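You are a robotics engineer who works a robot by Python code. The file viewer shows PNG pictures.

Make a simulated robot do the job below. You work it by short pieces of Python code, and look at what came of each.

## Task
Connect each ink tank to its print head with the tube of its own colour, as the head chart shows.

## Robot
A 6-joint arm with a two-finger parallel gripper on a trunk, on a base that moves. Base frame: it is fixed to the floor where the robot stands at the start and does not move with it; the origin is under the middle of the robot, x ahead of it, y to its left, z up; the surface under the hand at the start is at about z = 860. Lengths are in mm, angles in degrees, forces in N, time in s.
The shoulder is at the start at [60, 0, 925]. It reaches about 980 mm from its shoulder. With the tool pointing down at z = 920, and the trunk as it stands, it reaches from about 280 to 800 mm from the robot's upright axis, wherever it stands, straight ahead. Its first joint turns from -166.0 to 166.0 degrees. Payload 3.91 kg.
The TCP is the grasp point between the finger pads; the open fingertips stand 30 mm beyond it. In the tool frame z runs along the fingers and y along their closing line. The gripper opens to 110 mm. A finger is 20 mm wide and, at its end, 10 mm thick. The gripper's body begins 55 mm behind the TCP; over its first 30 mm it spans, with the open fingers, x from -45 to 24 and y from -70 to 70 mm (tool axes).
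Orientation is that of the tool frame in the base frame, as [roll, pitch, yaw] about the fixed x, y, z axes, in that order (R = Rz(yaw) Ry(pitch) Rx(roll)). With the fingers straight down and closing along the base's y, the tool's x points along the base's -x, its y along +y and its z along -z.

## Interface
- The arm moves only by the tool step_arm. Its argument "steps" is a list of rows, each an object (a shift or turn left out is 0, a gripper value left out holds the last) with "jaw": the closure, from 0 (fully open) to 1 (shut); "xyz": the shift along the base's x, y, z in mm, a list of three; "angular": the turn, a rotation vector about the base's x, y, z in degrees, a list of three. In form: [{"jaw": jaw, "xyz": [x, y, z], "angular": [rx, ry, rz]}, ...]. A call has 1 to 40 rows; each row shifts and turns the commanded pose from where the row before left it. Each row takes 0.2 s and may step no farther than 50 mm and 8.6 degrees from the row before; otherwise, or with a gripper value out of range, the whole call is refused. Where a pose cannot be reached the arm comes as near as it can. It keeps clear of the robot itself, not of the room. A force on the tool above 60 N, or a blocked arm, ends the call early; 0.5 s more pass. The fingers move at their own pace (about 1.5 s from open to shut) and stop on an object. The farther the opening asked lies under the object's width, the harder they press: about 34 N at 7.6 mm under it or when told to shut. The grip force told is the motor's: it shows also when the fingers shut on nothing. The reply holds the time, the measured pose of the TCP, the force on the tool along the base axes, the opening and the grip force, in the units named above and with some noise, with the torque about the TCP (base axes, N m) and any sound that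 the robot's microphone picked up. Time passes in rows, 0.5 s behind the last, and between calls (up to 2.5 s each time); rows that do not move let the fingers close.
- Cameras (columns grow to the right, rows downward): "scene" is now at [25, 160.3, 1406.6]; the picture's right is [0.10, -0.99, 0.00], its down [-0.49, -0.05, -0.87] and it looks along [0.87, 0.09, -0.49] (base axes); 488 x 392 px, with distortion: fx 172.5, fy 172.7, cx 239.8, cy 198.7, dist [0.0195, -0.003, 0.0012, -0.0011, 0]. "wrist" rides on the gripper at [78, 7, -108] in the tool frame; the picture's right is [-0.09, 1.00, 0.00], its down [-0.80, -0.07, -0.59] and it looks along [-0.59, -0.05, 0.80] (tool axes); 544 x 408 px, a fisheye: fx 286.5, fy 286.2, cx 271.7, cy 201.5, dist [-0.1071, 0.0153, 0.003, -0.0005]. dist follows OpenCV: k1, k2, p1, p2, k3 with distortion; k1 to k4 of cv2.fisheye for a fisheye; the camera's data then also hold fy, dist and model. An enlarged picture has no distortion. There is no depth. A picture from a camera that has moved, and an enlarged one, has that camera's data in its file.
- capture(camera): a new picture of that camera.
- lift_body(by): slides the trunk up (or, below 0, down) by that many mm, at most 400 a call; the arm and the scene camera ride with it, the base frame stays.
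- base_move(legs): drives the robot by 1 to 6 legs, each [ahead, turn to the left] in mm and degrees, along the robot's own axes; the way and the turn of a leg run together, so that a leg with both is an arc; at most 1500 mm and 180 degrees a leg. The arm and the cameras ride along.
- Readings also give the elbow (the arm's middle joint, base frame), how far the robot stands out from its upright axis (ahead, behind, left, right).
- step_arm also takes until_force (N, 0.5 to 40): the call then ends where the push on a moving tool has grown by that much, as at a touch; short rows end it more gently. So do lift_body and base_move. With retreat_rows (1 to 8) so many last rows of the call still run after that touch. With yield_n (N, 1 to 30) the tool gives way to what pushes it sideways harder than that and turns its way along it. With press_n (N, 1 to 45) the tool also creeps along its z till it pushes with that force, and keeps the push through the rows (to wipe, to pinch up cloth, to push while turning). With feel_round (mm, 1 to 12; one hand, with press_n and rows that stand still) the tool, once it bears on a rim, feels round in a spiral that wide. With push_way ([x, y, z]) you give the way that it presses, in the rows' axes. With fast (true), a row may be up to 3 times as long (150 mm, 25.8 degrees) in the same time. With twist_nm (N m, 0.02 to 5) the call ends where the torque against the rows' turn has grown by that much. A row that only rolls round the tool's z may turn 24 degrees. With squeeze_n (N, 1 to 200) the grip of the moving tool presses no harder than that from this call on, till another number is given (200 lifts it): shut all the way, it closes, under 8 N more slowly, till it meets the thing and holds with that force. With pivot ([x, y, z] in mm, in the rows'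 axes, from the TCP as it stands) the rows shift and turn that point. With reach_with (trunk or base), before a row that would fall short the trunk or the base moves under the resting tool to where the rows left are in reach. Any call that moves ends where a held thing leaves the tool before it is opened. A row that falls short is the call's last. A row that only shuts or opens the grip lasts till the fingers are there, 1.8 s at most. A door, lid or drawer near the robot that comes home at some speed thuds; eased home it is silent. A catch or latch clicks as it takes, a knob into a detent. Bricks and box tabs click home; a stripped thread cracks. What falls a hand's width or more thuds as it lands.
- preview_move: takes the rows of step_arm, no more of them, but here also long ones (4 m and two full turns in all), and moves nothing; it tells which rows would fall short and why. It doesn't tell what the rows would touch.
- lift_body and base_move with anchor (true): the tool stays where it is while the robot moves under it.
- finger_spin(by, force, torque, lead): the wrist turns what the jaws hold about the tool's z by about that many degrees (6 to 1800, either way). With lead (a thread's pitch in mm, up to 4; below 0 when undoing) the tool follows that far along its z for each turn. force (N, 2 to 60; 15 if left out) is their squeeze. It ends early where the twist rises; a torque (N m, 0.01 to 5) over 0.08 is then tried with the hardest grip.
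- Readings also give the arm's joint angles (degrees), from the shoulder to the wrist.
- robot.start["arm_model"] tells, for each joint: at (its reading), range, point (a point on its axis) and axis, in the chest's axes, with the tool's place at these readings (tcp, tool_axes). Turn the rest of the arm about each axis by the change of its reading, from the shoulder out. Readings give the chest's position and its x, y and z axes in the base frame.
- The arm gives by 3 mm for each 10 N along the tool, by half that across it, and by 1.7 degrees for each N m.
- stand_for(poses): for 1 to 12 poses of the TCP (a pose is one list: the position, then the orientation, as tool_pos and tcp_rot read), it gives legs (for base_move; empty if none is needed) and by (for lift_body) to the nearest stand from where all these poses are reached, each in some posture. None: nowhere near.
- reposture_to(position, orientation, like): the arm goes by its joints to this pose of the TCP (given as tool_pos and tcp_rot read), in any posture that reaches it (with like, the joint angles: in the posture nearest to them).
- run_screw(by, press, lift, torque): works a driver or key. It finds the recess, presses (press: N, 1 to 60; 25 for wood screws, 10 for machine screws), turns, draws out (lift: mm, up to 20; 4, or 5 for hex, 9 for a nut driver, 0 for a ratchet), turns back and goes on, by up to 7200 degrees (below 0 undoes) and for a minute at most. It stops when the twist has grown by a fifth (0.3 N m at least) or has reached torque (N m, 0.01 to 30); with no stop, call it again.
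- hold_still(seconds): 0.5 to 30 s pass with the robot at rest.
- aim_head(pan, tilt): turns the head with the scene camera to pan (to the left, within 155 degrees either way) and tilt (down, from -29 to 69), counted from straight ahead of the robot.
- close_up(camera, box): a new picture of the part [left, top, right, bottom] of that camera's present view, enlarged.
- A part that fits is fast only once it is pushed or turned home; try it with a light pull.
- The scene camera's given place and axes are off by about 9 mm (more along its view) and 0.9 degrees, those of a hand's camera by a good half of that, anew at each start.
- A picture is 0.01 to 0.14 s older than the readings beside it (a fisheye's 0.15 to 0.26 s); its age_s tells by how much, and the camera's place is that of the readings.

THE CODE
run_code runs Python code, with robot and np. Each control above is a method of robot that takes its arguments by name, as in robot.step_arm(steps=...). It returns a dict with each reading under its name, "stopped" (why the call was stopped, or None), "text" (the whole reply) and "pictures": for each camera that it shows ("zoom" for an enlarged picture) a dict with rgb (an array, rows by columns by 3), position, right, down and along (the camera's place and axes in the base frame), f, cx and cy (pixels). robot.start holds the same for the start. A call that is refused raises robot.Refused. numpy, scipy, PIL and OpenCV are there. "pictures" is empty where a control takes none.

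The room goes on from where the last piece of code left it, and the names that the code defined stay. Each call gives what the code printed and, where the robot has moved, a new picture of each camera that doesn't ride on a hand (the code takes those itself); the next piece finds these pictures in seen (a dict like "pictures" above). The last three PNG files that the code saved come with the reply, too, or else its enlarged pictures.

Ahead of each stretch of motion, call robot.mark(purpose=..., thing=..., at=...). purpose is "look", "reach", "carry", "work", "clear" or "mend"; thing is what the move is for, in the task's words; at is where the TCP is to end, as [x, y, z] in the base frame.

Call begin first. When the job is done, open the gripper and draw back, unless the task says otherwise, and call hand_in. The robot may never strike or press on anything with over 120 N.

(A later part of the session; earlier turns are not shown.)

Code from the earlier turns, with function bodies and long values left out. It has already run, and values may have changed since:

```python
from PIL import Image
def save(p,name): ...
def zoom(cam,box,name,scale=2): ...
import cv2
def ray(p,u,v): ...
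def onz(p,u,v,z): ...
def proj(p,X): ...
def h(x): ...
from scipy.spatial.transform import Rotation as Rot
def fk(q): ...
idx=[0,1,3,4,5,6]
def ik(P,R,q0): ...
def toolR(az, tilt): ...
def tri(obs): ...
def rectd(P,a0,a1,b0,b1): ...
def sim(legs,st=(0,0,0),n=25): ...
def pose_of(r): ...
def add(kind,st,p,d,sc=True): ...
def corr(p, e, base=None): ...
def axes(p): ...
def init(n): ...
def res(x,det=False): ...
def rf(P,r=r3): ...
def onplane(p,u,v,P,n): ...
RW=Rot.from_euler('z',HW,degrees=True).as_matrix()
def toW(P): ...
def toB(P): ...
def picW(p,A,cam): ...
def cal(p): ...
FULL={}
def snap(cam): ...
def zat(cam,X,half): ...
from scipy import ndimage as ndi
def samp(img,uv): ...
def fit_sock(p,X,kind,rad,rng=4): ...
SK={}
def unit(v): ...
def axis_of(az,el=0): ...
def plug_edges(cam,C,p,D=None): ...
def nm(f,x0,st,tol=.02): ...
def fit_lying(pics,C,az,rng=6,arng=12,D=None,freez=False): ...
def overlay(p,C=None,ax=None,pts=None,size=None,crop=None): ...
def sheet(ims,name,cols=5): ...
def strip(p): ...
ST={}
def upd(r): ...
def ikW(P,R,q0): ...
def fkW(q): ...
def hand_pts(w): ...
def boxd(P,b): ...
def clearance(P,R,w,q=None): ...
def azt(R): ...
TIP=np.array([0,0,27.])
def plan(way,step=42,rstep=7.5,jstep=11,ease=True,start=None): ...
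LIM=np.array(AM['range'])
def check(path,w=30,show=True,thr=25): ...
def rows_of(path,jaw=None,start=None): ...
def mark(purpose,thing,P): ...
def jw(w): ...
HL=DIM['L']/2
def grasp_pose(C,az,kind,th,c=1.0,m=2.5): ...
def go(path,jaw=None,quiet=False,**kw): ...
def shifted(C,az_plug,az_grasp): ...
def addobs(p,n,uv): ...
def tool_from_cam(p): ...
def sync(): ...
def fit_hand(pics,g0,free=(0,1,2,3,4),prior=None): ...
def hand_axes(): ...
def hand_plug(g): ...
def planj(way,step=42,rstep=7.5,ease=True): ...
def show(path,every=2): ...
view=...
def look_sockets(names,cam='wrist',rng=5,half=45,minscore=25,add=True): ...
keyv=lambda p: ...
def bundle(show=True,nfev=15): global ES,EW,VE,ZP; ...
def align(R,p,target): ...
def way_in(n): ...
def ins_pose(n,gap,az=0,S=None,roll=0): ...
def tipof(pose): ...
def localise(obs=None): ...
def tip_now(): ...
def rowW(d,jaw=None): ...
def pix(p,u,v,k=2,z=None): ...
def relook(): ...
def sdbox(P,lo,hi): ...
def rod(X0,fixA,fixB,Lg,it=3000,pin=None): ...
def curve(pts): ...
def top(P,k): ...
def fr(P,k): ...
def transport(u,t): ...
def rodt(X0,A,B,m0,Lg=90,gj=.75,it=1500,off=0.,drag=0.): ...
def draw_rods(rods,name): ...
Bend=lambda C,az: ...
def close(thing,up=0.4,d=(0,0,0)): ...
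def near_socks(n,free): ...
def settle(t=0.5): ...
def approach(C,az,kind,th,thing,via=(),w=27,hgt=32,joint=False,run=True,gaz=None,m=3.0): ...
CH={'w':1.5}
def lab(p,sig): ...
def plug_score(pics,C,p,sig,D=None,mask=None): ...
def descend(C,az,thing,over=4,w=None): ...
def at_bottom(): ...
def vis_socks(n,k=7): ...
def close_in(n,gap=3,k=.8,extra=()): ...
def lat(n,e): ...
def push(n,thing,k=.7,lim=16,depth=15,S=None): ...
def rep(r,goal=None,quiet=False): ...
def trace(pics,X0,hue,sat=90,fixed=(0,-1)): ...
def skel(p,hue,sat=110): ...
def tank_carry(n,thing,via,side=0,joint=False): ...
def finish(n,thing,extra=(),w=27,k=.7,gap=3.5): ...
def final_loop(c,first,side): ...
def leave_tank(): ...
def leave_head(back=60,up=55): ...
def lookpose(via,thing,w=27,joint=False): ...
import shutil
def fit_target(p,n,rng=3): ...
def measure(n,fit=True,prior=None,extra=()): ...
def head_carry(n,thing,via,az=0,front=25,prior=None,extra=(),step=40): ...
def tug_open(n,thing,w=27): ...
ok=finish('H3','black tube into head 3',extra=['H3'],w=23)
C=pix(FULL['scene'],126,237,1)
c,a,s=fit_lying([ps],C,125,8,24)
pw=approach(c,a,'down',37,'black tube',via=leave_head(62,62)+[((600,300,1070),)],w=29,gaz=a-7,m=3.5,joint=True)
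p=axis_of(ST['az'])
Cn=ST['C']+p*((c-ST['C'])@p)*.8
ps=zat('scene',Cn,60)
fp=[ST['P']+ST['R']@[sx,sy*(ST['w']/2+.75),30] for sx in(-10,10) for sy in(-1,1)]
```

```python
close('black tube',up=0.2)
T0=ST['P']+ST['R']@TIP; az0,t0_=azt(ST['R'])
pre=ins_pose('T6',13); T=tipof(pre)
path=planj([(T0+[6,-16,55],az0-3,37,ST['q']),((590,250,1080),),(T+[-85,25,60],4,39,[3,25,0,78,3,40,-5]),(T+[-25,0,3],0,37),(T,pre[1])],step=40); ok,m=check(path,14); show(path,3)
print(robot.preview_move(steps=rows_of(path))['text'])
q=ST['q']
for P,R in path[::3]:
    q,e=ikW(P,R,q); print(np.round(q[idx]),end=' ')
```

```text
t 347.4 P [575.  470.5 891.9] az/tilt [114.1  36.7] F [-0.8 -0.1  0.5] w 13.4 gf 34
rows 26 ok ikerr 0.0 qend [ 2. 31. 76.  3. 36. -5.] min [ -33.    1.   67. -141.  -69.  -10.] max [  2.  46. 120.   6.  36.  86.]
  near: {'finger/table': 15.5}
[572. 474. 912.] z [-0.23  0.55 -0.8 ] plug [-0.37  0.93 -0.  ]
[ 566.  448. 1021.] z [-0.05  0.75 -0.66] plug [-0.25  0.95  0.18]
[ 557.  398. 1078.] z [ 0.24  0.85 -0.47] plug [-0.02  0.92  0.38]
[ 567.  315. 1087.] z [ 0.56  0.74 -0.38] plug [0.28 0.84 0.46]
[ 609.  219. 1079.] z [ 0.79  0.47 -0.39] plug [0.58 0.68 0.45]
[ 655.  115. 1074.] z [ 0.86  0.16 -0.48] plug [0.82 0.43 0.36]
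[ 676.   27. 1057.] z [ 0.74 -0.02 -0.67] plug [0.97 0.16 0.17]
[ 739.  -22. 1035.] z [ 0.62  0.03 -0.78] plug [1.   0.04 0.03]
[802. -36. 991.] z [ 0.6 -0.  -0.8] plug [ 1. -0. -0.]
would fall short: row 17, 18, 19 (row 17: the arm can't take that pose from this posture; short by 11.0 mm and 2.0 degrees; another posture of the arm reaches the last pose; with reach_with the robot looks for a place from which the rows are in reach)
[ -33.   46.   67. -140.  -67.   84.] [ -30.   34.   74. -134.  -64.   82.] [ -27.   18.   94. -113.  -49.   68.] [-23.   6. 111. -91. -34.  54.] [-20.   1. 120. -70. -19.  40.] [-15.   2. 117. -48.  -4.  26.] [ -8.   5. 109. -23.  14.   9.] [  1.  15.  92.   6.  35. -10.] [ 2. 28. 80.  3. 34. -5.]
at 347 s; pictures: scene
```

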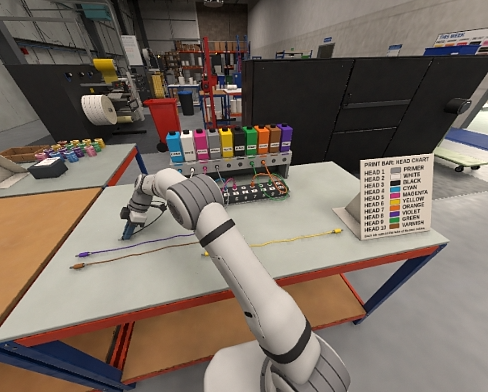

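```python
good=[]
for stp in (40,38,36,42,44,34):
  for via in ((590,250,1080),(600,230,1085),(580,270,1075)):
    path=planj([(T0+[6,-16,55],az0-3,37,ST['q']),(via,),(T+[-85,25,60],4,39,[3,25,0,78,3,40,-5]),(T+[-25,0,3],0,37),(T,pre[1])],step=stp)
    t=robot.preview_move(steps=rows_of(path))['text']; q=ST['q']; j5=[]
    for P,R in path: q,e=ikW(P,R,q); j5.append(q[5])
    j5=np.array(j5); i=np.argmax(j5>0)
    print(stp,via,len(path),np.round(j5[i-1:i+1],1),t[:60])
    if 'every row' in t: good.append((min(abs(j5[i-1]),abs(j5[i])),path))
```

```text
40 (590, 250, 1080) 26 [-3.8  1.8] would fall short: row 17, 18, 19 (row 17: the arm can't take
40 (600, 230, 1085) 26 [-3.6  1.9] would fall short: row 17, 18, 19, 20 (row 17: the arm can't 
40 (580, 270, 1075) 26 [-3.9  1.6] would fall short: row 17, 18, 19, 20 (row 17: the arm can't 
38 (590, 250, 1080) 26 [-3.5  2.2] would fall short: row 17, 18, 19, 20 (row 17: the arm can't 
38 (600, 230, 1085) 26 [-3.3  2.3] would fall short: row 17, 18, 19, 20 (row 17: the arm can't 
38 (580, 270, 1075) 26 [-3.7  2. ] would fall short: row 17, 18, 19, 20, 21 (row 17: the arm ca
36 (590, 250, 1080) 27 [-1.2  4.4] would fall short: row 18, 19, 20, 21 (row 18: the arm can't 
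36 (600, 230, 1085) 27 [-1.   4.7] would fall short: row 18, 19, 20, 21 (row 18: the arm can't 
36 (580, 270, 1075) 26 [-3.5  2.3] would fall short: row 17, 18, 19, 20, 21 (row 17: the arm ca
42 (590, 250, 1080) 25 [-0.5  5.4] would fall short: row 17, 18, 19, 20 (row 17: the arm can't 
42 (600, 230, 1085) 26 [-3.9  1.5] would fall short: row 17, 18, 19, 20 (row 17: the arm can't 
42 (580, 270, 1075) 25 [-0.7  5.3] would fall short: row 17, 18, 19, 20 (row 17: the arm can't 
44 (590, 250, 1080) 25 [-0.8  5. ] would fall short: row 17, 18, 19, 20 (row 17: the arm can't 
44 (600, 230, 1085) 25 [-0.7  5.1] would fall short: row 17, 18, 19, 20 (row 17: the arm can't 
44 (580, 270, 1075) 25 [-0.9  4.9] would fall short: row 17, 18, 19, 20 (row 17: the arm can't 
34 (590, 250, 1080) 27 [-1.2  4.5] would fall short: row 18, 19, 20, 21 (row 18: the arm can't 
34 (600, 230, 1085) 27 [-0.8  4.9] would fall short: row 18, 19, 20, 21 (row 18: the arm can't 
34 (580, 270, 1075) 27 [-1.5  4.2] would fall short: row 18, 19, 20, 21 (row 18: the arm can't
at 347 s; pictures: scene
```

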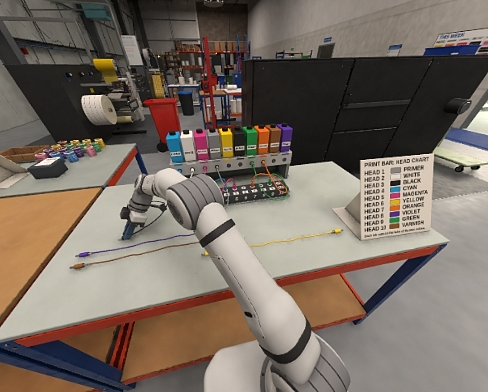

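```python
p1=plan([(T0+[6,-16,55],az0-3,37),((575,400,1050),az0-18,42)],step=40); ok,m=check(p1,14)
qa=ST['q']
for P,R in p1: qa,e=ikW(P,R,qa)
Rb=toolR(3,38); Tb=T+[-95,20,80]; Pb=Tb-Rb@TIP; qb,e=ikW(Pb,Rb,[3,25,0,78,3,40,-5]); print(qa,qb,e)
for f in np.linspace(0,1,9):
    q=qa+(qb-qa)*f; P,R,_=fkW(q); t=P+R@TIP; print(np.round(t),'to H3 %.0f'%np.linalg.norm(t-SK['H3']-[0,0,40]),'min clear %.0f'%min(clearance(P,R,14,q).values()))
print(robot.preview_move(steps=rows_of(p1))['text'])
```

```text
rows 7 ok ikerr 0.0 qend [ -26.   27.   75. -137.  -68.   96.] min [ -33.   27.   66. -140.  -69.   83.] max [ -26.   46.   75. -137.  -67.   96.]
  near: {'finger/table': 15.9}
[ -25.98   27.1     0.     75.25 -137.04  -68.18   95.75] [ 1.46 14.24  0.   89.34  5.34 38.66 -8.43] 3.16516957063535e-12
[ 575.  400. 1050.] to H3 343 min clear 162
[ 638.  404. 1108.] to H3 345 min clear 149
[ 706.  368. 1164.] to H3 333 min clear 116
[ 766.  296. 1203.] to H3 312 min clear 77
[ 805.  202. 1214.] to H3 284 min clear 61
[ 815.  107. 1195.] to H3 255 min clear 40
[ 797.   31. 1155.] to H3 226 min clear 41
[ 757.  -11. 1108.] to H3 198 min clear 78
[ 707.  -16. 1071.] to H3 174 min clear 127
every row is in reach
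at 347 s; pictures: scene
```

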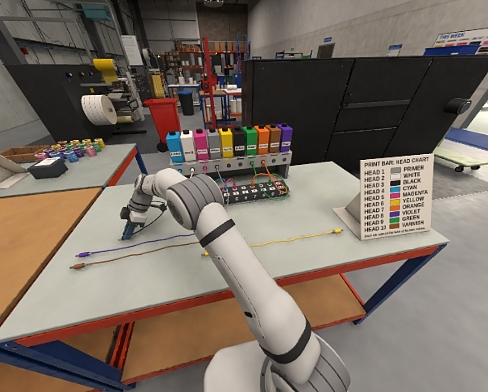

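```python
p1=plan([(T0+[0,-22,55],az0-3,37),((520,350,1050),az0-18,42)],step=40); ok,m=check(p1,14)
qa=ST['q']
for P,R in p1: qa,e=ikW(P,R,qa)
Rb=toolR(3,38); Tb=np.array([620,-5,1070]); Pb=Tb-Rb@TIP; qb,e=ikW(Pb,Rb,[3,25,0,78,3,40,-5]); print(qa,qb,e)
mc=1e9; md=0
for f in np.linspace(0,1,12):
    q=qa+(qb-qa)*f; P,R,_=fkW(q); t=P+R@TIP; md=max(md,np.linalg.norm(t-SK['H3']-[0,0,40])); mc=min(mc,min(clearance(P,R,14,q).values()))
print(md,mc)
if ok and mc>80 and md<400:
    mark('carry','black tube',ins_pose('T6',-15)[0]); go(p1)
    r=robot.reposture_to(position=[float(x) for x in toB(Pb)],orientation=[float(x) for x in Rot.from_matrix(RW@Rb).as_euler('xyz',degrees=True)],like=[float(x) for x in qb]); upd(r); rep(r); print(ST['q']); sync()
    if not r['stopped']: e=tank_carry('T6','black tube',[],side=1)
```

```text
rows 8 ok ikerr 0.0 qend [ -24.   17.   91. -135.  -66.   90.] min [ -33.   17.   68. -140.  -68.   83.] max [ -24.   45.   91. -135.  -66.   90.]
  near: {'finger/table': 15.8}
[ -23.53   16.64    0.     90.95 -135.42  -66.03   89.96] [  0.49   1.96   0.   104.95   4.74  35.25  -7.36] 2.2970829293419535e-13
333.92116349383167 110.14929629448473
t 349.5 P [ 520.8  332.  1071.4] az/tilt [96.4 42.1] F [1.5 0.2 0.1] w 13.4 gf 34 err [-1.1 -0.   1.3]
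Traceback (most recent call last):
  File "code107", line 12, in <module>
    r=robot.reposture_to(position=[float(x) for x in toB(Pb)],orientation=[float(x) for x in Rot.from_matrix(RW@Rb).as_euler('xyz',degrees=True)],like=[float(x) for x in qb]); upd(r); rep(r); print(ST['q']); sync()
Refused: it found no way there; nothing moved
at 349 s; pictures: scene
```

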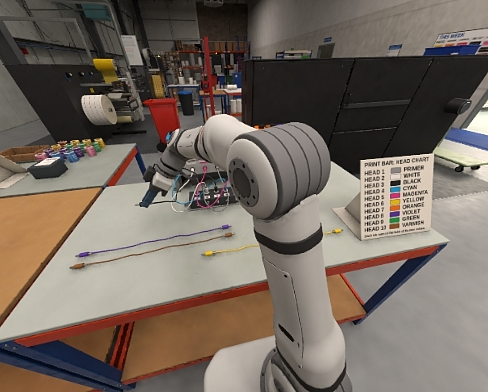

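```python
sync(); qa,_=ikW(ST['P'],ST['R'],ST['q']); off=ST['q']-qa; print(ST['q'],qa)
def viaq(Qs,step=40):
    way=[]
    for q in Qs:
        P,R,_=fkW(np.array(q,float)); U,_,V=np.linalg.svd(R); R=U@V; way.append((P+R@TIP,R,np.array(q,float)))
    return way
tail=[(T+[-85,25,60],4,39,[3,25,0,78,3,40,-5]),(T+[-25,0,3],0,37),(T,pre[1])]
res_=[]
for j4 in (-60,-30,0):
  for db in (0,-1,1):
    A_=[-17,0,0,118,j4,-14,-j4-20]; B_=[-12+db,2,0,115,j4,12,-j4-20]
    path=planj(viaq([A_,B_])+tail,step=40); t=robot.preview_move(steps=rows_of(path))['text']; print(j4,db,len(path),t[:90]); res_.append((t,path))
```

```text
[ -23.2   16.4    0.    91.1 -135.3  -66.6   89.6] [ -23.45   16.71    0.     90.91 -135.26  -66.39   89.7 ]
-60 0 26 every row is in reach
-60 -1 26 every row is in reach
-60 1 26 every row is in reach
-30 0 26 every row is in reach
-30 -1 26 every row is in reach
-30 1 26 every row is in reach
0 0 29 every row is in reach
0 -1 29 every row is in reach
0 1 29 every row is in reach
at 349 s; pictures: scene
```

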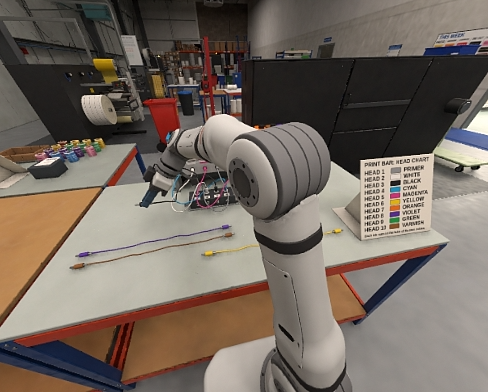

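```python
import inspect
path=res_[0][1]; ok,m=check(path,14,thr=70); show(path,3)
if ok and min(m.values())>15:
    mark('carry','black tube',ins_pose('T6',-15)[0]); r=go(path+[path[-1]]); print(ST['q'])
    if not r['stopped']:
        settle(); e=measure('T6',prior=[1.2,.5,.3,1.2,1.2],extra=['T5']); Image.fromarray(FULL['wrist']['rgb']).resize((816,612),Image.LANCZOS).save('b.png')
LIM[5,0]=3   # keep the wrist bent the usual way from now on
```

```text
rows 26 ok ikerr 0.0 qend [ 2. 31. 76.  3. 36. -5.] min [ -23.    0.   76. -132.  -65.   -9.] max [  2.  31. 118.   6.  36.  88.]
  near: {'finger/rack': 32.5, 'body/rack': 55.7}
[ 522.  362. 1068.] z [-0.01  0.76 -0.65] plug [-0.08  0.97  0.21]
[ 546.  365. 1117.] z [ 0.24  0.88 -0.4 ] plug [0.07 0.88 0.48]
[ 584.  315. 1139.] z [ 0.57  0.79 -0.25] plug [0.3  0.74 0.6 ]
[ 614.  227. 1113.] z [ 0.8   0.51 -0.31] plug [0.58 0.6  0.55]
[ 639.  129. 1076.] z [ 0.86  0.17 -0.48] plug [0.81 0.46 0.37]
[ 657.   21. 1061.] z [ 0.79 -0.15 -0.6 ] plug [0.96 0.19 0.21]
[ 674.  -11. 1050.] z [ 0.66 -0.11 -0.74] plug [1.   0.05 0.07]
[ 738.  -21. 1036.] z [ 0.62  0.03 -0.78] plug [1.   0.05 0.03]
[802. -36. 991.] z [ 0.6  0.  -0.8] plug [ 1.  0. -0.]
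t 355.2 P [ 786.1  -35.7 1015.1] az/tilt [-0.2 37.1] F [-1.2  0.2 -0.5] w 13.4 gf 34 err [0.6 0.1 2.2]
[ 2.4 30.9  0.  75.9  3.4 36.3 -5.4]
T5 [ 0.  -1.1  0.2] 39 11.36  | T9 [ 0.  -0.9  0.5] 48 11.39  | T10 [ 0.  -1.   0.6] 51 11.39  | H8 [ 0.4 -1.4  0. ] 54 11.53  | 
target [ 0.  -1.   0.4] 100
g [ 1.22  0.29  0.09 -0.01 -0.36] 2.36
localised by [-0.26  0.99 -0.25] [-0.01  0.06  0.07]
tip - socket [-12.58   0.48   0.99]
at 356 s; pictures: scene, a.png, b.png
```

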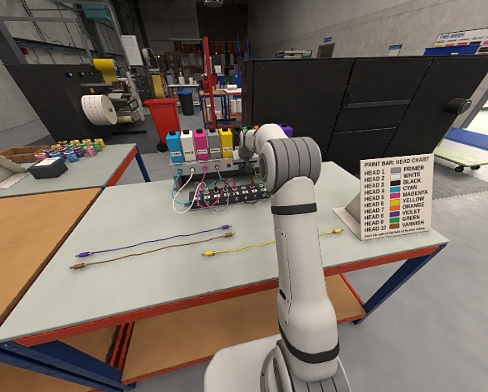

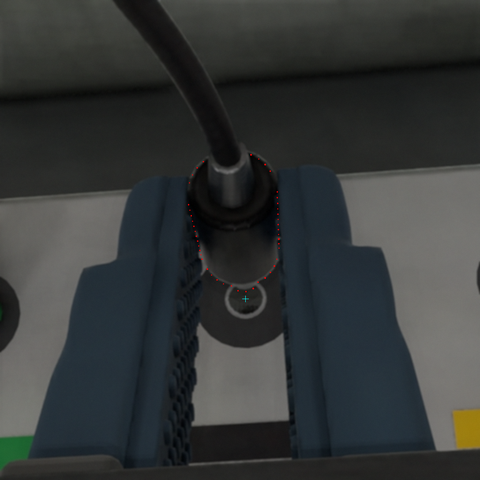

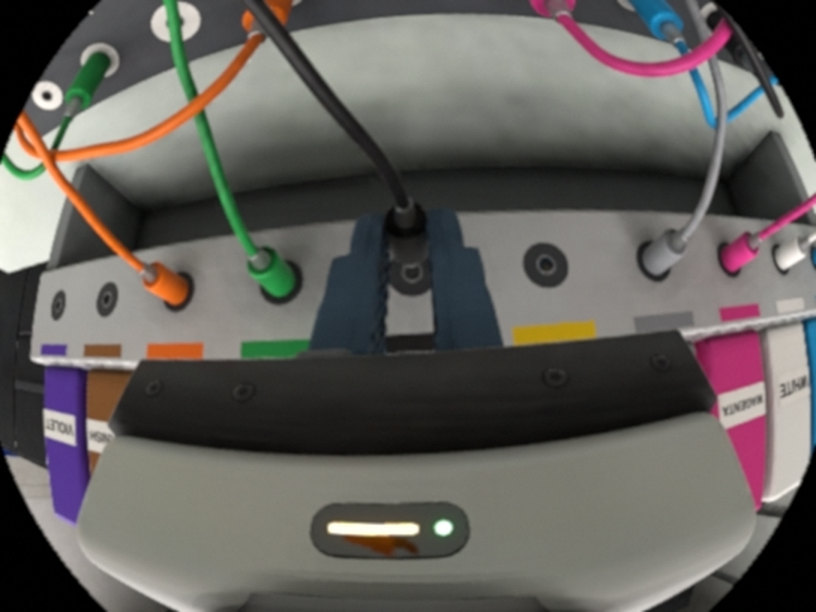

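```python
def gauge(n,cam,half=32,chroma=1.5):
    """gap between a seated plug's shoulder and the socket's face, against the ring seen in the same picture"""
    CH['w']=chroma; d=way_in(n); C=SK[n]-d*HL; p=zat(cam,C,half); c=cal(p); pc=[(p,c)]
    g=ndi.gaussian_filter(p['rgb'].astype(float).mean(2),0.9)
    e1,e2,sg=((np.array([1.,0,0]),np.array([0,1.,0]),1) if n[0]=='H' else (np.array([0,0,1.]),np.array([0,1.,0]),-1))
    a=np.linspace(0,2*np.pi,72,endpoint=False); U=np.outer(np.cos(a),e1)+np.outer(np.sin(a),e2)
    def sc(x):
        Q=SK[n]+x[0]*e1+x[1]*e2; return -np.mean(np.clip(sg*(samp(g,proj(c,Q+U*11.0))-samp(g,proj(c,Q+U*11.9))),0,40))
    b=min((sc([i,j]),i,j) for i in np.arange(-3,3.1,.5) for j in np.arange(-3,3.1,.5)); x,s=nm(sc,b[1:],[.2,.2]); Q=SK[n]+x[0]*e1+x[1]*e2
    def pose(y):
        ax=unit(d+np.radians(y[1])*e1+np.radians(y[2])*e2); return Q-ax*(HL+y[0]),ax
    f=lambda y:-plug_score(pc,*pose(y),1.3,None,lambda c,P,K:K<2)+.01*(y[1]**2+y[2]**2)/4
    y,s2=max((nm(f,[g0,0,0],[.5,1,1]) for g0 in(0,2,4)),key=lambda t:t[1]); CH['w']=1.5
    return y,s,s2,overlay(p,*pose(y),pts=[Q],size=300)
ims=[]
for n in('T3','T4','T7','T8'):
    y,s,s2,im=gauge(n,'wrist',chroma=5 if n=='T4' else 1.5); print(n,'gap %.1f lean %.1f %.1f'%tuple(y),round(s),round(s2,2)); ims.append(im)
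sheet(ims,'b.png')
ok=finish('T6','black tube into the black tank',k=.6,extra=['T5']); print(ok)
```

```text
T3 gap 0.1 lean -0.3 1.5 30 5.33
T4 gap -0.6 lean -0.7 0.7 30 2.85
T7 gap -0.1 lean 1.8 -0.5 30 4.78
T8 gap 0.4 lean 0.3 -0.1 30 5.53
T5 [ 0.  -1.9  1.2] 43 11.3  | T9 [0.  0.1 1.3] 47 11.33  | T10 [0.  0.4 1.2] 51 11.31  | 
target [ 0.  -1.4  1.2] 100
localised by [-1.42  1.37 -0.55] [0.09 0.06 0.01]
tip - socket [-2.71  0.37 -0.17]
t 360.1 P [ 813.8  -36.6 1014.5] az/tilt [ 0.2 36.7] F [-5.8  0.9  1.3] w 13.4 gf 34 err [-7.  -1.   1.5] STOPPED: stopped in row 11: the force on the tool changed by as much as was asked; the commanded po {'heard': 'snap'}
F [-5.8  0.9  1.3] heard snap stopped in row 11: t
tip - socket [13.95 -0.44  1.6 ]
pull 4.8 N heard None depth 13.9 -> 13.4
True
at 362 s; pictures: scene, b.png, a.png, c.png
```

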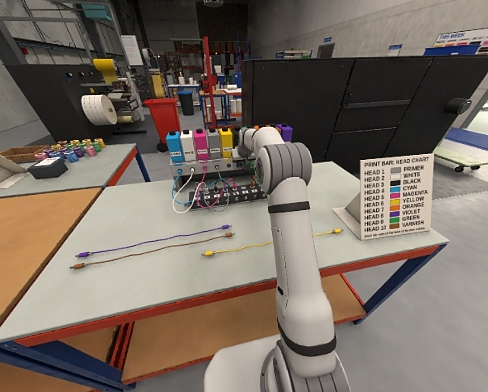

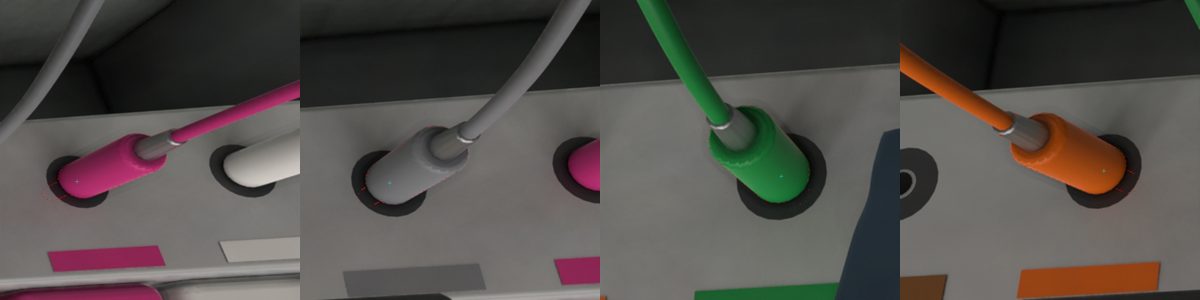

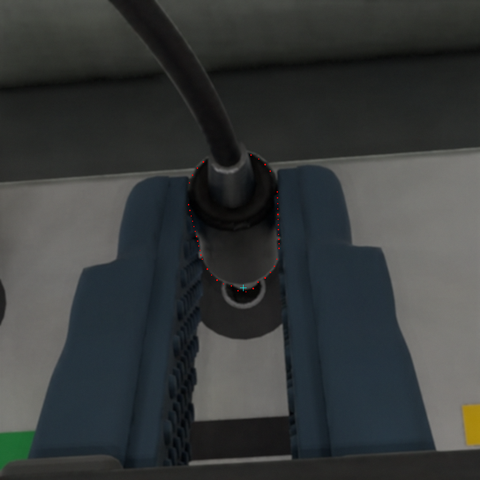

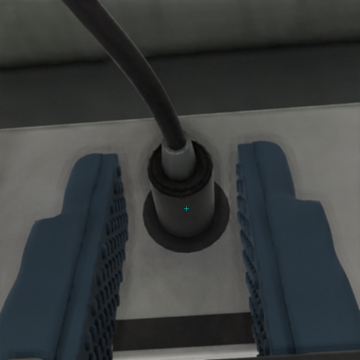

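```python
settle(); K1=zat('wrist',SK['H8']+[10,-20,45],85)
C=np.array([532.5,96.5,867.75])
ST['kind']='up'
lookpose(leave_tank()+[((520,100,1030),55,-15)],'violet tube')
K2=zat('scene',SK['H9']+[0,0,40],150); K3=zat('wrist',SK['H9']+[0,0,40],130)
sheet([overlay(K2,size=760),overlay(K3,size=610)],'a.png'); overlay(K1,size=544).save('c.png')
```

```text
rows 15 ok ikerr 0.0 qend [-18.  16.  87.  -9.  89. -37.] min [-18.  16.  70.  -9.  40. -37.] max [ 3. 33. 87.  6. 89. -5.]
  near: {'finger/rack': 15.1}
t 366.0 P [ 524.6  105.8 1055.3] az/tilt [ 55.  -14.9] F [0.4 0.  0.2] w 26.4 gf 0 err [ 0.6  0.1 -0.8]
at 366 s; pictures: scene, b.png, a.png, c.png
```

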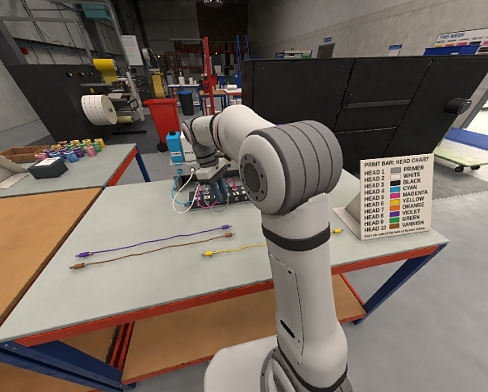

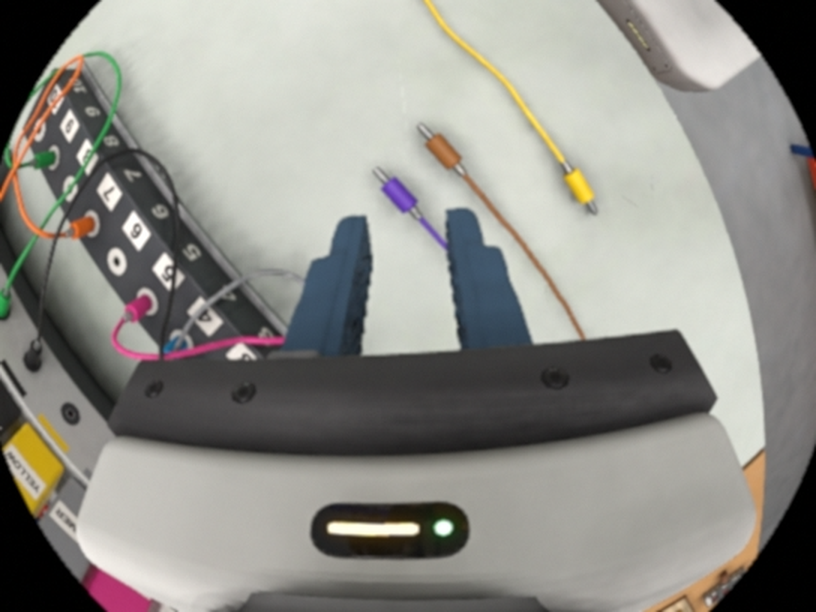

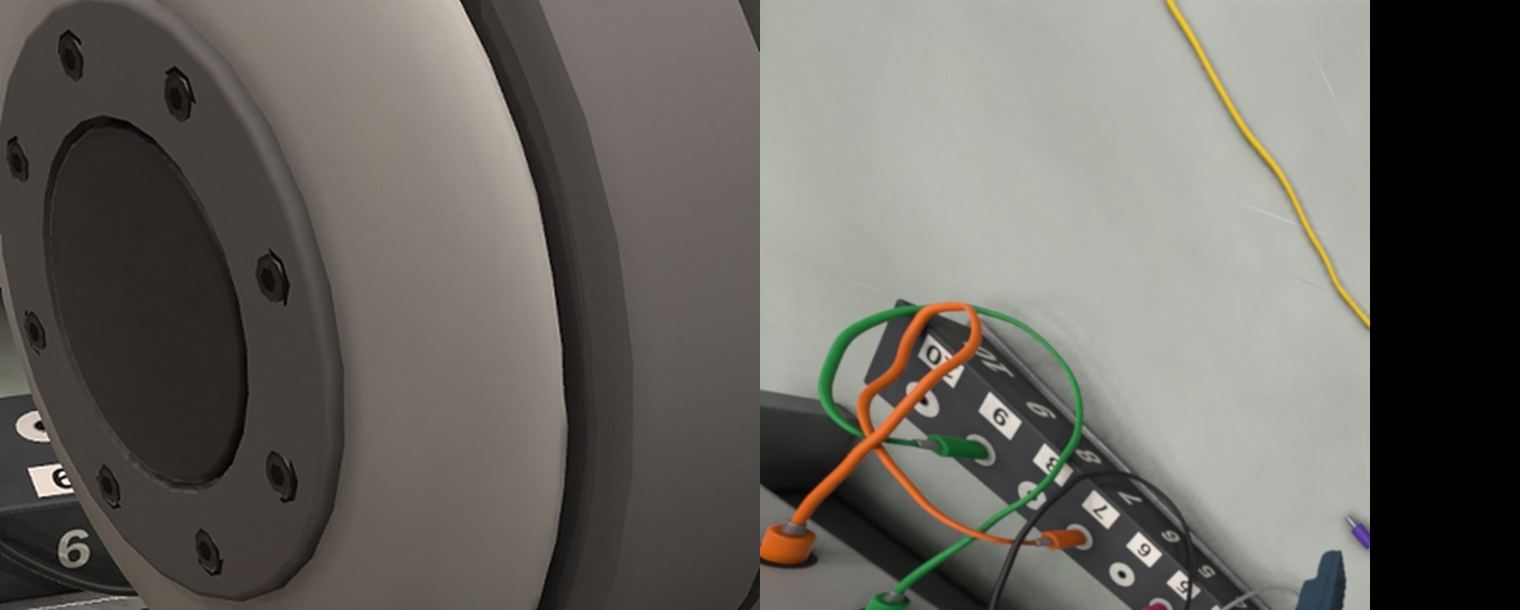

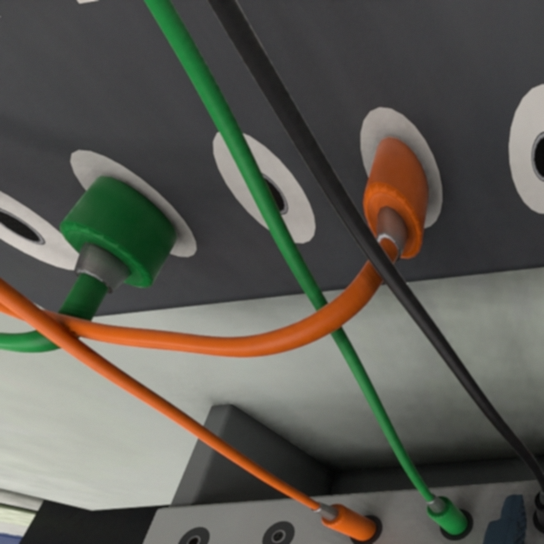

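```python
sync(); C=pix(FULL['wrist'],443,150,1.5); pw=zat('wrist',C,45); c,a,s=fit_lying([pw],C,-88,4,12); print(c,a,s)
pw=approach(c,a,'up',44,'brown (varnish) tube',w=24,m=5.5)
if np.linalg.norm(ST['C']-c)<6:
    shutil.copy('a.png','c.png'); r=descend(ST['C'],ST['az'],'brown (varnish) tube'); g0=at_bottom(); close('brown tube',up=0.2)
```

```text
[485.29  90.75 867.75] -87.65726882000006 3.426289316808056
rows 8 ok ikerr 0.0 qend [-32.  22. 109. -39.  78. -43.] min [-32.  16.  88. -39.  78. -45.] max [-18.  22. 109. -11.  89. -39.]
  near: {}
  at grasp {'finger/table': 1.0}
t 368.7 P [483.2 114.3 922.3] az/tilt [ 92.4 -43.9] F [-0.1  0.2 -1.1] w 24.0 gf 0 err [-1.2  2.8  0.4]
plug [486.64  91.75 867.75] -87.6 moved [1.35 0.99 0.  ] score 3.21
['a touch in row 6; it went on from row 10'] [-0.1  0.9 -0.1]
lowest corner 862.1 pos err [-0.69 -2.26  1.71]
plug in hand: along 2.3 up 0.7 y -0.8 az -87.5 score 3.19
t 372.9 P [484.5 108.7 890.9] az/tilt [ 92.4 -43.9] F [ 0.3 -0.6  0.5] w 13.2 gf 34
at 373 s; pictures: scene, c.png, a.png
```

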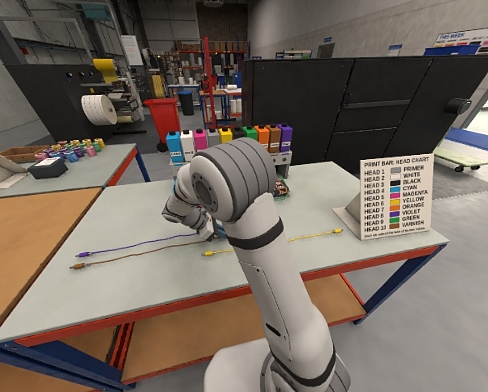

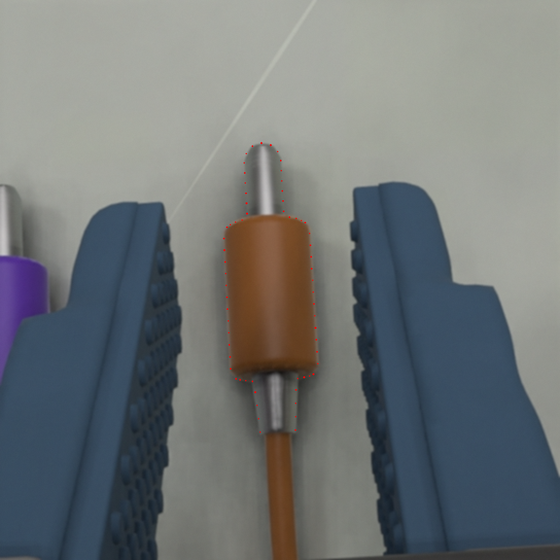

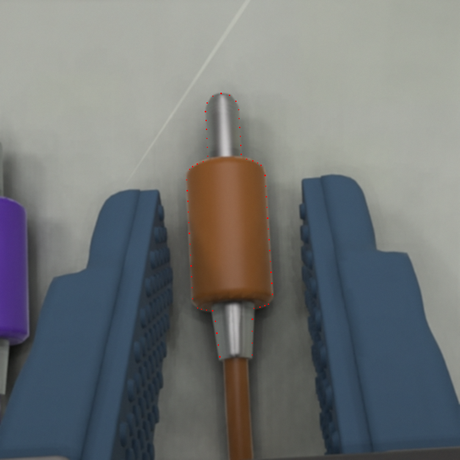

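```python
T0=ST['P']+ST['R']@TIP
path=planj([(T0+[-3,-12,50],92,-43),((478,-80,1070),),((505,-245,1215),0,38),((610,-240,1120),0,43),((665,-225,1045),2,45)],step=40); ok,m=check(path,14); show(path,4)
if ok and 12<ST['w']<15:
    mark('carry','brown (varnish) tube',ins_pose('H10',-15)[0]); go(path+[path[-1]]); settle(); snap('scene')
    K4=zat('wrist',SK['H10']+[-15,5,35],100); K5=zat('scene',SK['H10']+[-15,5,35],130)
    sheet([overlay(K4,size=660),overlay(K5,size=820)],'a.png'); v1=view([140,130,340,290],'b.png',1.5)
```

```text
rows 25 ok ikerr 0.0 qend [ 27.  15.  96.  38.  35. -55.] min [-32.  -2.  87. -39.  35. -55.] max [ 38.  23. 110.  38.  78. -42.]
  near: {'finger/table': 16.5}
[484.  89. 886.] z [ 0.03 -0.7  -0.72] plug [ 0.05 -1.    0.  ]
[484.  32. 983.] z [-0.   -0.51 -0.86] plug [-0.19 -0.95 -0.24]
[ 477.  -42. 1045.] z [ 0.05 -0.25 -0.97] plug [-0.43 -0.71 -0.55]
[ 488. -120. 1095.] z [ 0.21 -0.03 -0.98] plug [-0.48 -0.35 -0.8 ]
[ 500. -222. 1186.] z [ 0.52  0.01 -0.85] plug [-0.25 -0.05 -0.97]
[ 591. -243. 1143.] z [ 0.68 -0.   -0.74] plug [-0.06 -0.   -1.  ]
[ 665. -225. 1045.] z [ 0.71  0.02 -0.71] plug [-0.02 -0.   -1.  ]
t 378.5 P [ 643.9 -227.8 1061.6] az/tilt [ 2.  44.9] F [0.5 0.2 0. ] w 13.2 gf 34 err [-2.1 -2.1 -2.5]
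at 379 s; pictures: scene, a.png, b.png
```

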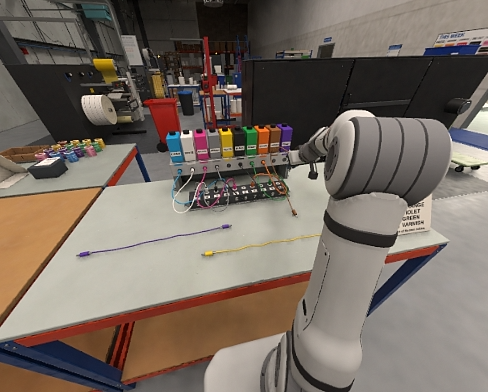

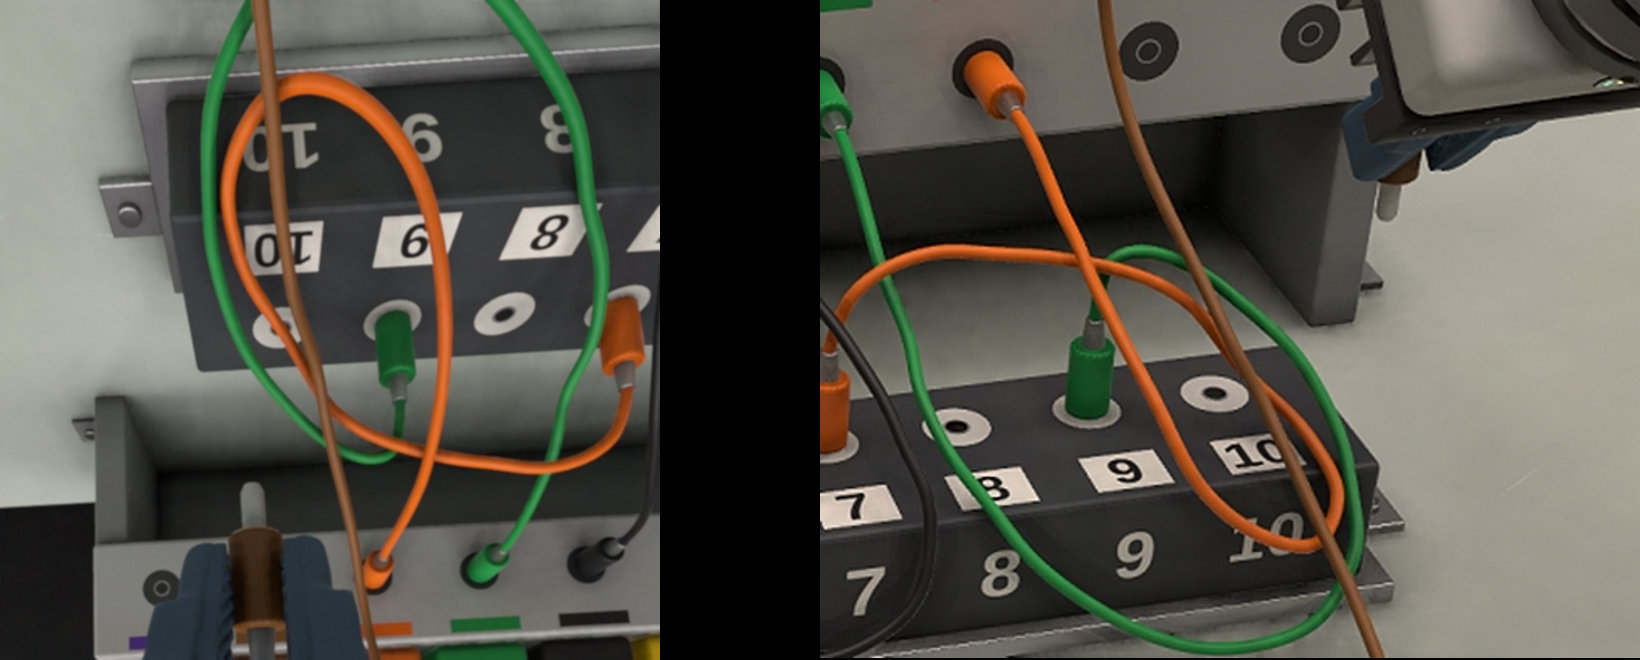

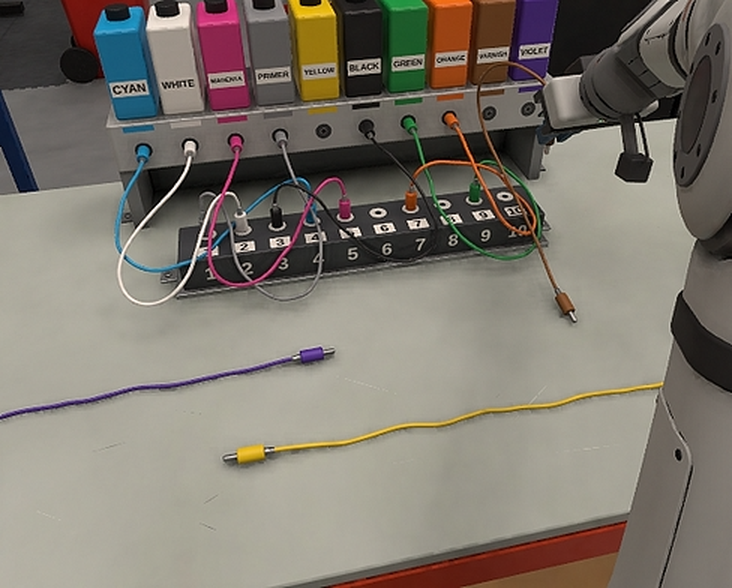

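```python
def tube3d(pa,pb,hue,pts,k,tr=(120,420)):
    hsv=cv2.cvtColor(pb['rgb'],cv2.COLOR_RGB2HSV); m=(abs((hsv[...,0].astype(int)-hue+90)%180-90)<6)&(hsv[...,1]>(175 if hue<20 else 110))&(hsv[...,2]>(120 if hue<20 else 50)); dt=ndi.distance_transform_edt(m)
    for u,v in pts:
        o,d=ray(cal(pa),u*k,v*k); t=np.arange(*tr,.5); Q=o+t[:,None]*d; sc=samp(dt,proj(cal(pb),Q)); sc[Q[:,2]<865]=0
        lb,nl=ndi.label(sc>1); print((u,v),[np.round(Q[lb==i+1].mean(0)).astype(int).tolist() for i in range(nl)])
k=544/660
print('orange'); tube3d(K4,K5,11,[(550,467),(480,464),(400,446),(340,413),(305,368),(275,325),(245,275),(228,200),(245,125),(310,82),(390,130),(430,220),(445,330),(435,440)],k)
print('green'); tube3d(K4,K5,66,[(400,430),(370,460),(320,435),(270,390),(235,335),(212,250),(208,130),(235,30),(545,60),(585,170),(600,290),(575,380),(555,450)],k)
print(SK['H8'],SK['H10'])
```

```text
orange
(550, 467) [[680, -137, 1007], [716, -118, 989], [747, -101, 974]]
(480, 464) [[705, -147, 992], [749, -129, 970]]
(400, 446) [[724, -169, 973], [741, -165, 964], [870, -130, 893]]
(340, 413) [[721, -192, 960], [767, -184, 931]]
(305, 368) [[770, -199, 905]]
(275, 325) [[771, -212, 880]]
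(245, 275) [[693, -225, 923]]
(228, 200) [[673, -230, 915]]
(245, 125) [[658, -223, 907], [669, -223, 892]]
(310, 82) [[630, -208, 931], [643, -206, 913]]
(390, 130) [[616, -194, 963], [649, -184, 922]]
(430, 220) [[624, -185, 976], [663, -171, 937]]
(445, 330) [[683, -163, 957]]
(435, 440) [[699, -164, 986], [719, -157, 974], [843, -116, 906]]
green
(400, 430) [[679, -181, 993], [851, -134, 893]]
(370, 460) [[734, -179, 973]]
(320, 435) [[721, -200, 968]]
(270, 390) [[718, -218, 951], [833, -214, 873], [843, -214, 866]]
(235, 335) [[704, -230, 937]]
(212, 250) [[684, -236, 921]]
(208, 130) [[662, -234, 902]]
(235, 30) [[655, -225, 876]]
(545, 60) [[585, -181, 992], [654, -137, 897]]
(585, 170) [[590, -175, 1005], [673, -118, 913]]
(600, 290) [[600, -168, 1016], [653, -132, 971], [698, -102, 934]]
(575, 380) [[619, -163, 1019], [723, -100, 950]]
(555, 450) []
[ 731.49 -119.43  914.57] [ 731.2  -211.42  914.57]
at 379 s; pictures: none, as the robot has not moved
```

```python
pre=ins_pose('H10',5,az=4); T=tipof(pre)
path=planj([(T+[8,-3,82],4,45),(T+[15,0,40],4,46),(T+[13,0,6],4,46),(T+[1,0,0],pre[1])],step=26); ok,m=check(path,14)
if ok and min(m.values())>10:
    go(path+[path[-1]]); settle(); e=measure('H10',extra=['H10']); Image.fromarray(FULL['wrist']['rgb']).resize((816,612),Image.LANCZOS).save('b.png')
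```

```text
rows 9 ok ikerr 0.0 qend [ 23.  27.  94.  51.  26. -68.] min [ 22.  16.  85.  35.  26. -68.] max [ 26.  28.  95.  51.  35. -50.]
  near: {'finger/bar': 24.3}
t 381.1 P [ 713.1 -213.2  970.8] az/tilt [ 4.1 46.2] F [ 0.3  0.1 -0.4] w 13.2 gf 34 err [ 2.7 -0.3  3.4]
H10 [ 2.2 -1.   0. ] 45 11.59  | H8 [ 1.9 -0.3  0. ] 77 11.58  | H6 [1.6 0.2 0. ] 45 11.54  | T5 [ 0.  -1.8  0.2] 35 11.35  | 
g [ 0.99  0.23  0.13  0.02 -0.37] 2.84
localised by [-0.67  0.93 -0.83] [-0.07  0.06  0.1 ]
tip - socket [5.3  0.54 7.72]
at 382 s; pictures: scene, a.png, b.png
```

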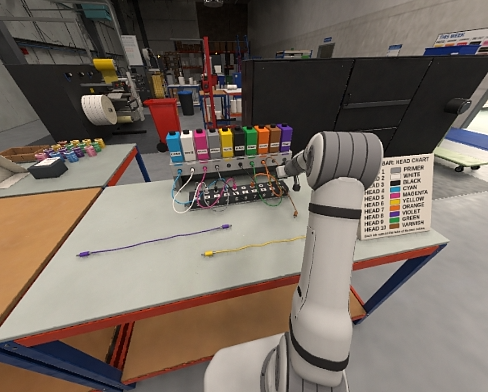

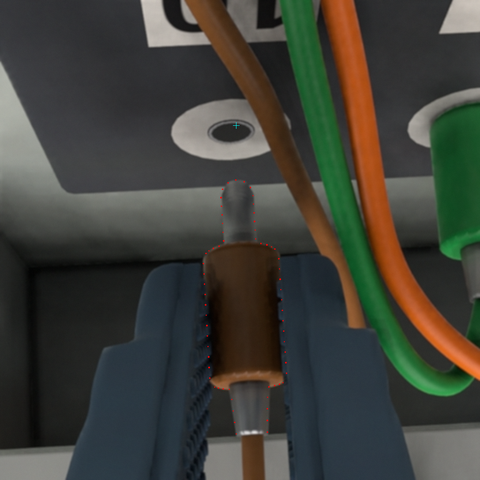

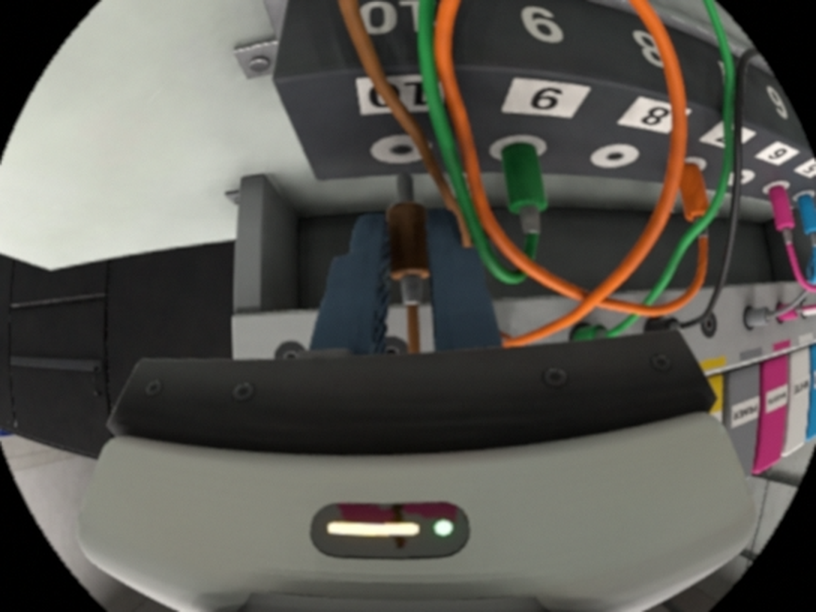

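```python
e=close_in('H10',gap=2.5,k=.85,extra=['H10'])
snap('scene'); overlay(zat('scene',SK['H10']+[0,0,20],70),size=700).save('b.png')
```

```text
H10 [ 2.2 -0.5  0. ] 32 11.73  | H8 [1.8 0.9 0. ] 71 11.68  | H6 [1.5 1.9 0. ] 47 11.71  | 
localised by [ 0.37  0.46 -1.13] [ 0.06 -0.03  0.07]
tip - socket [-0.11  0.05  2.86]
at 383 s; pictures: scene, a.png, b.png
```

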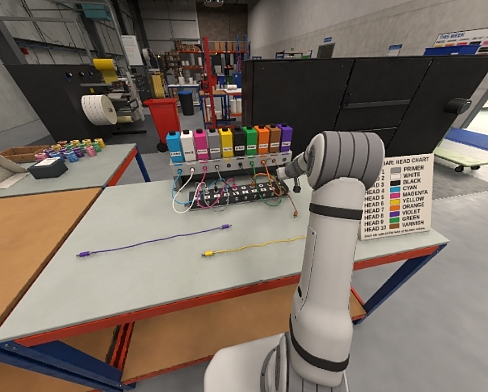

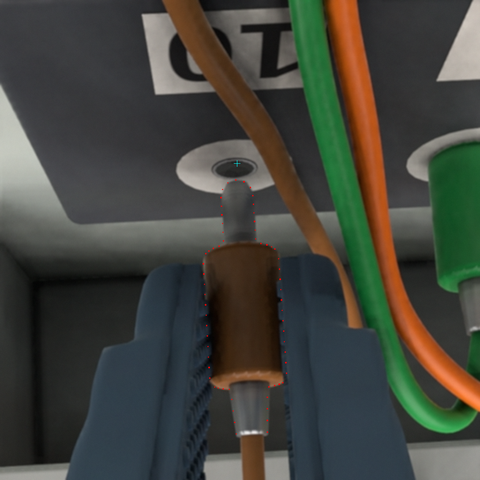

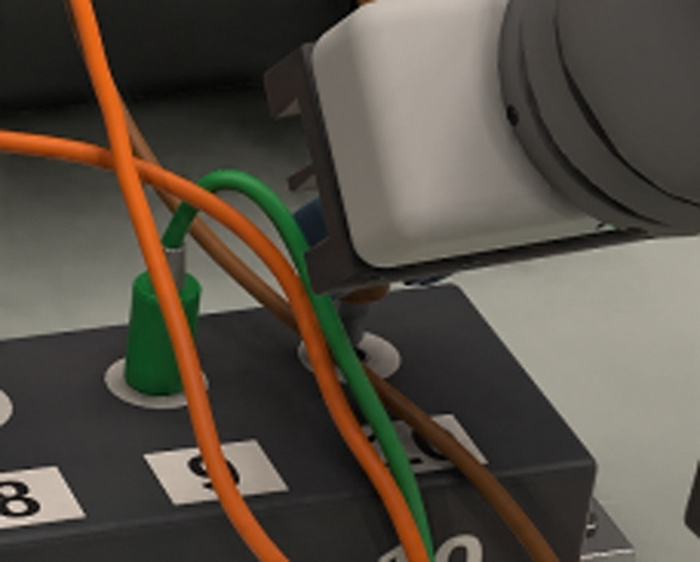

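```python
sync(); Ct=ST['P']+ST['R']@[0,0,27]; pa=zat('wrist',Ct+way_in('H10')*10,42); pb=zat('scene',SK['H10']+[0,0,20],70)
k=544/480; kb=488/700
B=np.array([(130,130),(170,195),(205,243),(250,285),(290,318),(330,348),(375,383),(410,413),(450,448),(490,490),(540,555)])*kb
Bd=np.c_[np.interp(np.linspace(0,10,400),np.arange(11),B[:,0]),np.interp(np.linspace(0,10,400),np.arange(11),B[:,1])]
ca,cb=cal(pa),cal(pb)
for u,v in [(183,10),(210,60),(245,108),(272,148),(295,195),(318,240),(345,285)]:
    o,d=ray(ca,u*k,v*k); t=np.arange(70,240,.5); Q=o+t[:,None]*d; uv=proj(cb,Q); dist=np.linalg.norm(uv[:,None]-Bd[None],axis=2).min(1); i=dist.argmin(); x=Q[i]-SK['H10']-[0,0,1.1]; print(np.round(x,1),'r %.1f'%np.hypot(*x[:2]),round(dist[i],1))
overlay(pb,pts=[SK['H10']],size=500).save('a.png')
```

```text
[-47.5  -7.8  -0.8] r 48.1 0.4
[-39.2  -4.4   1.6] r 39.4 0.3
[-31.4   0.8   5.1] r 31.4 0.3
[-22.9   5.3   7.7] r 23.5 0.4
[-3.9 10.7  7.9] r 11.4 0.1
[17.5 17.3  9.1] r 24.6 0.3
[32.7 25.  14.8] r 41.2 0.2
at 383 s; pictures: a.png
```

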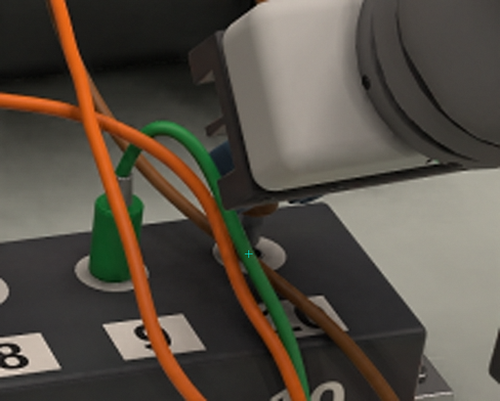

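```python
look_sockets(['H10','H8','H6'],half=30,rng=4,add=False); localise()
r=push('H10','brown (varnish) tube into head 10',lim=15)
ok=r.get('heard')=='snap' and tug_open('H10','brown (varnish) tube',w=22); print(ok)
settle(); Ct=ST['P']+ST['R']@[0,0,27]; overlay(zat('wrist',Ct,35),size=500).save('c.png')
snap('scene'); C=pix(FULL['scene'],295,214,1); ps=zat('scene',C,150); c,a,s=fit_lying([ps],C,180,10,24); print(c,a,s); overlay(ps,c,axis_of(a),size=700).save('b.png')
```

```text
H10 [ 2.2 -0.5  0. ] 34 11.73  | H8 [1.8 0.9 0. ] 73 11.68  | H6 [1.5 1.9 0. ] 43 11.68  | 
localised by [ 0.37  0.46 -1.13] [ 0.06 -0.03  0.07]
t 386.0 P [ 708.6 -214.1  946.7] az/tilt [ 4.1 46.6] F [0.4 1.7 2.5] w 13.2 gf 34 err [-0.6 -0.9  9.2] STOPPED: stopped in row 11: the force on the tool changed by as much as was asked; the commanded po {'heard': 'snap'}
F [0.4 1.7 2.5] heard snap stopped in row 11: t
tip - socket [  0.33  -0.36 -13.74]
pull 2.7 N heard None depth 13.7 -> 14.7
True
[ 540.35 -224.1   867.75] 143.0262178039349 4.080658913932295
at 388 s; pictures: scene, c.png, b.png
```

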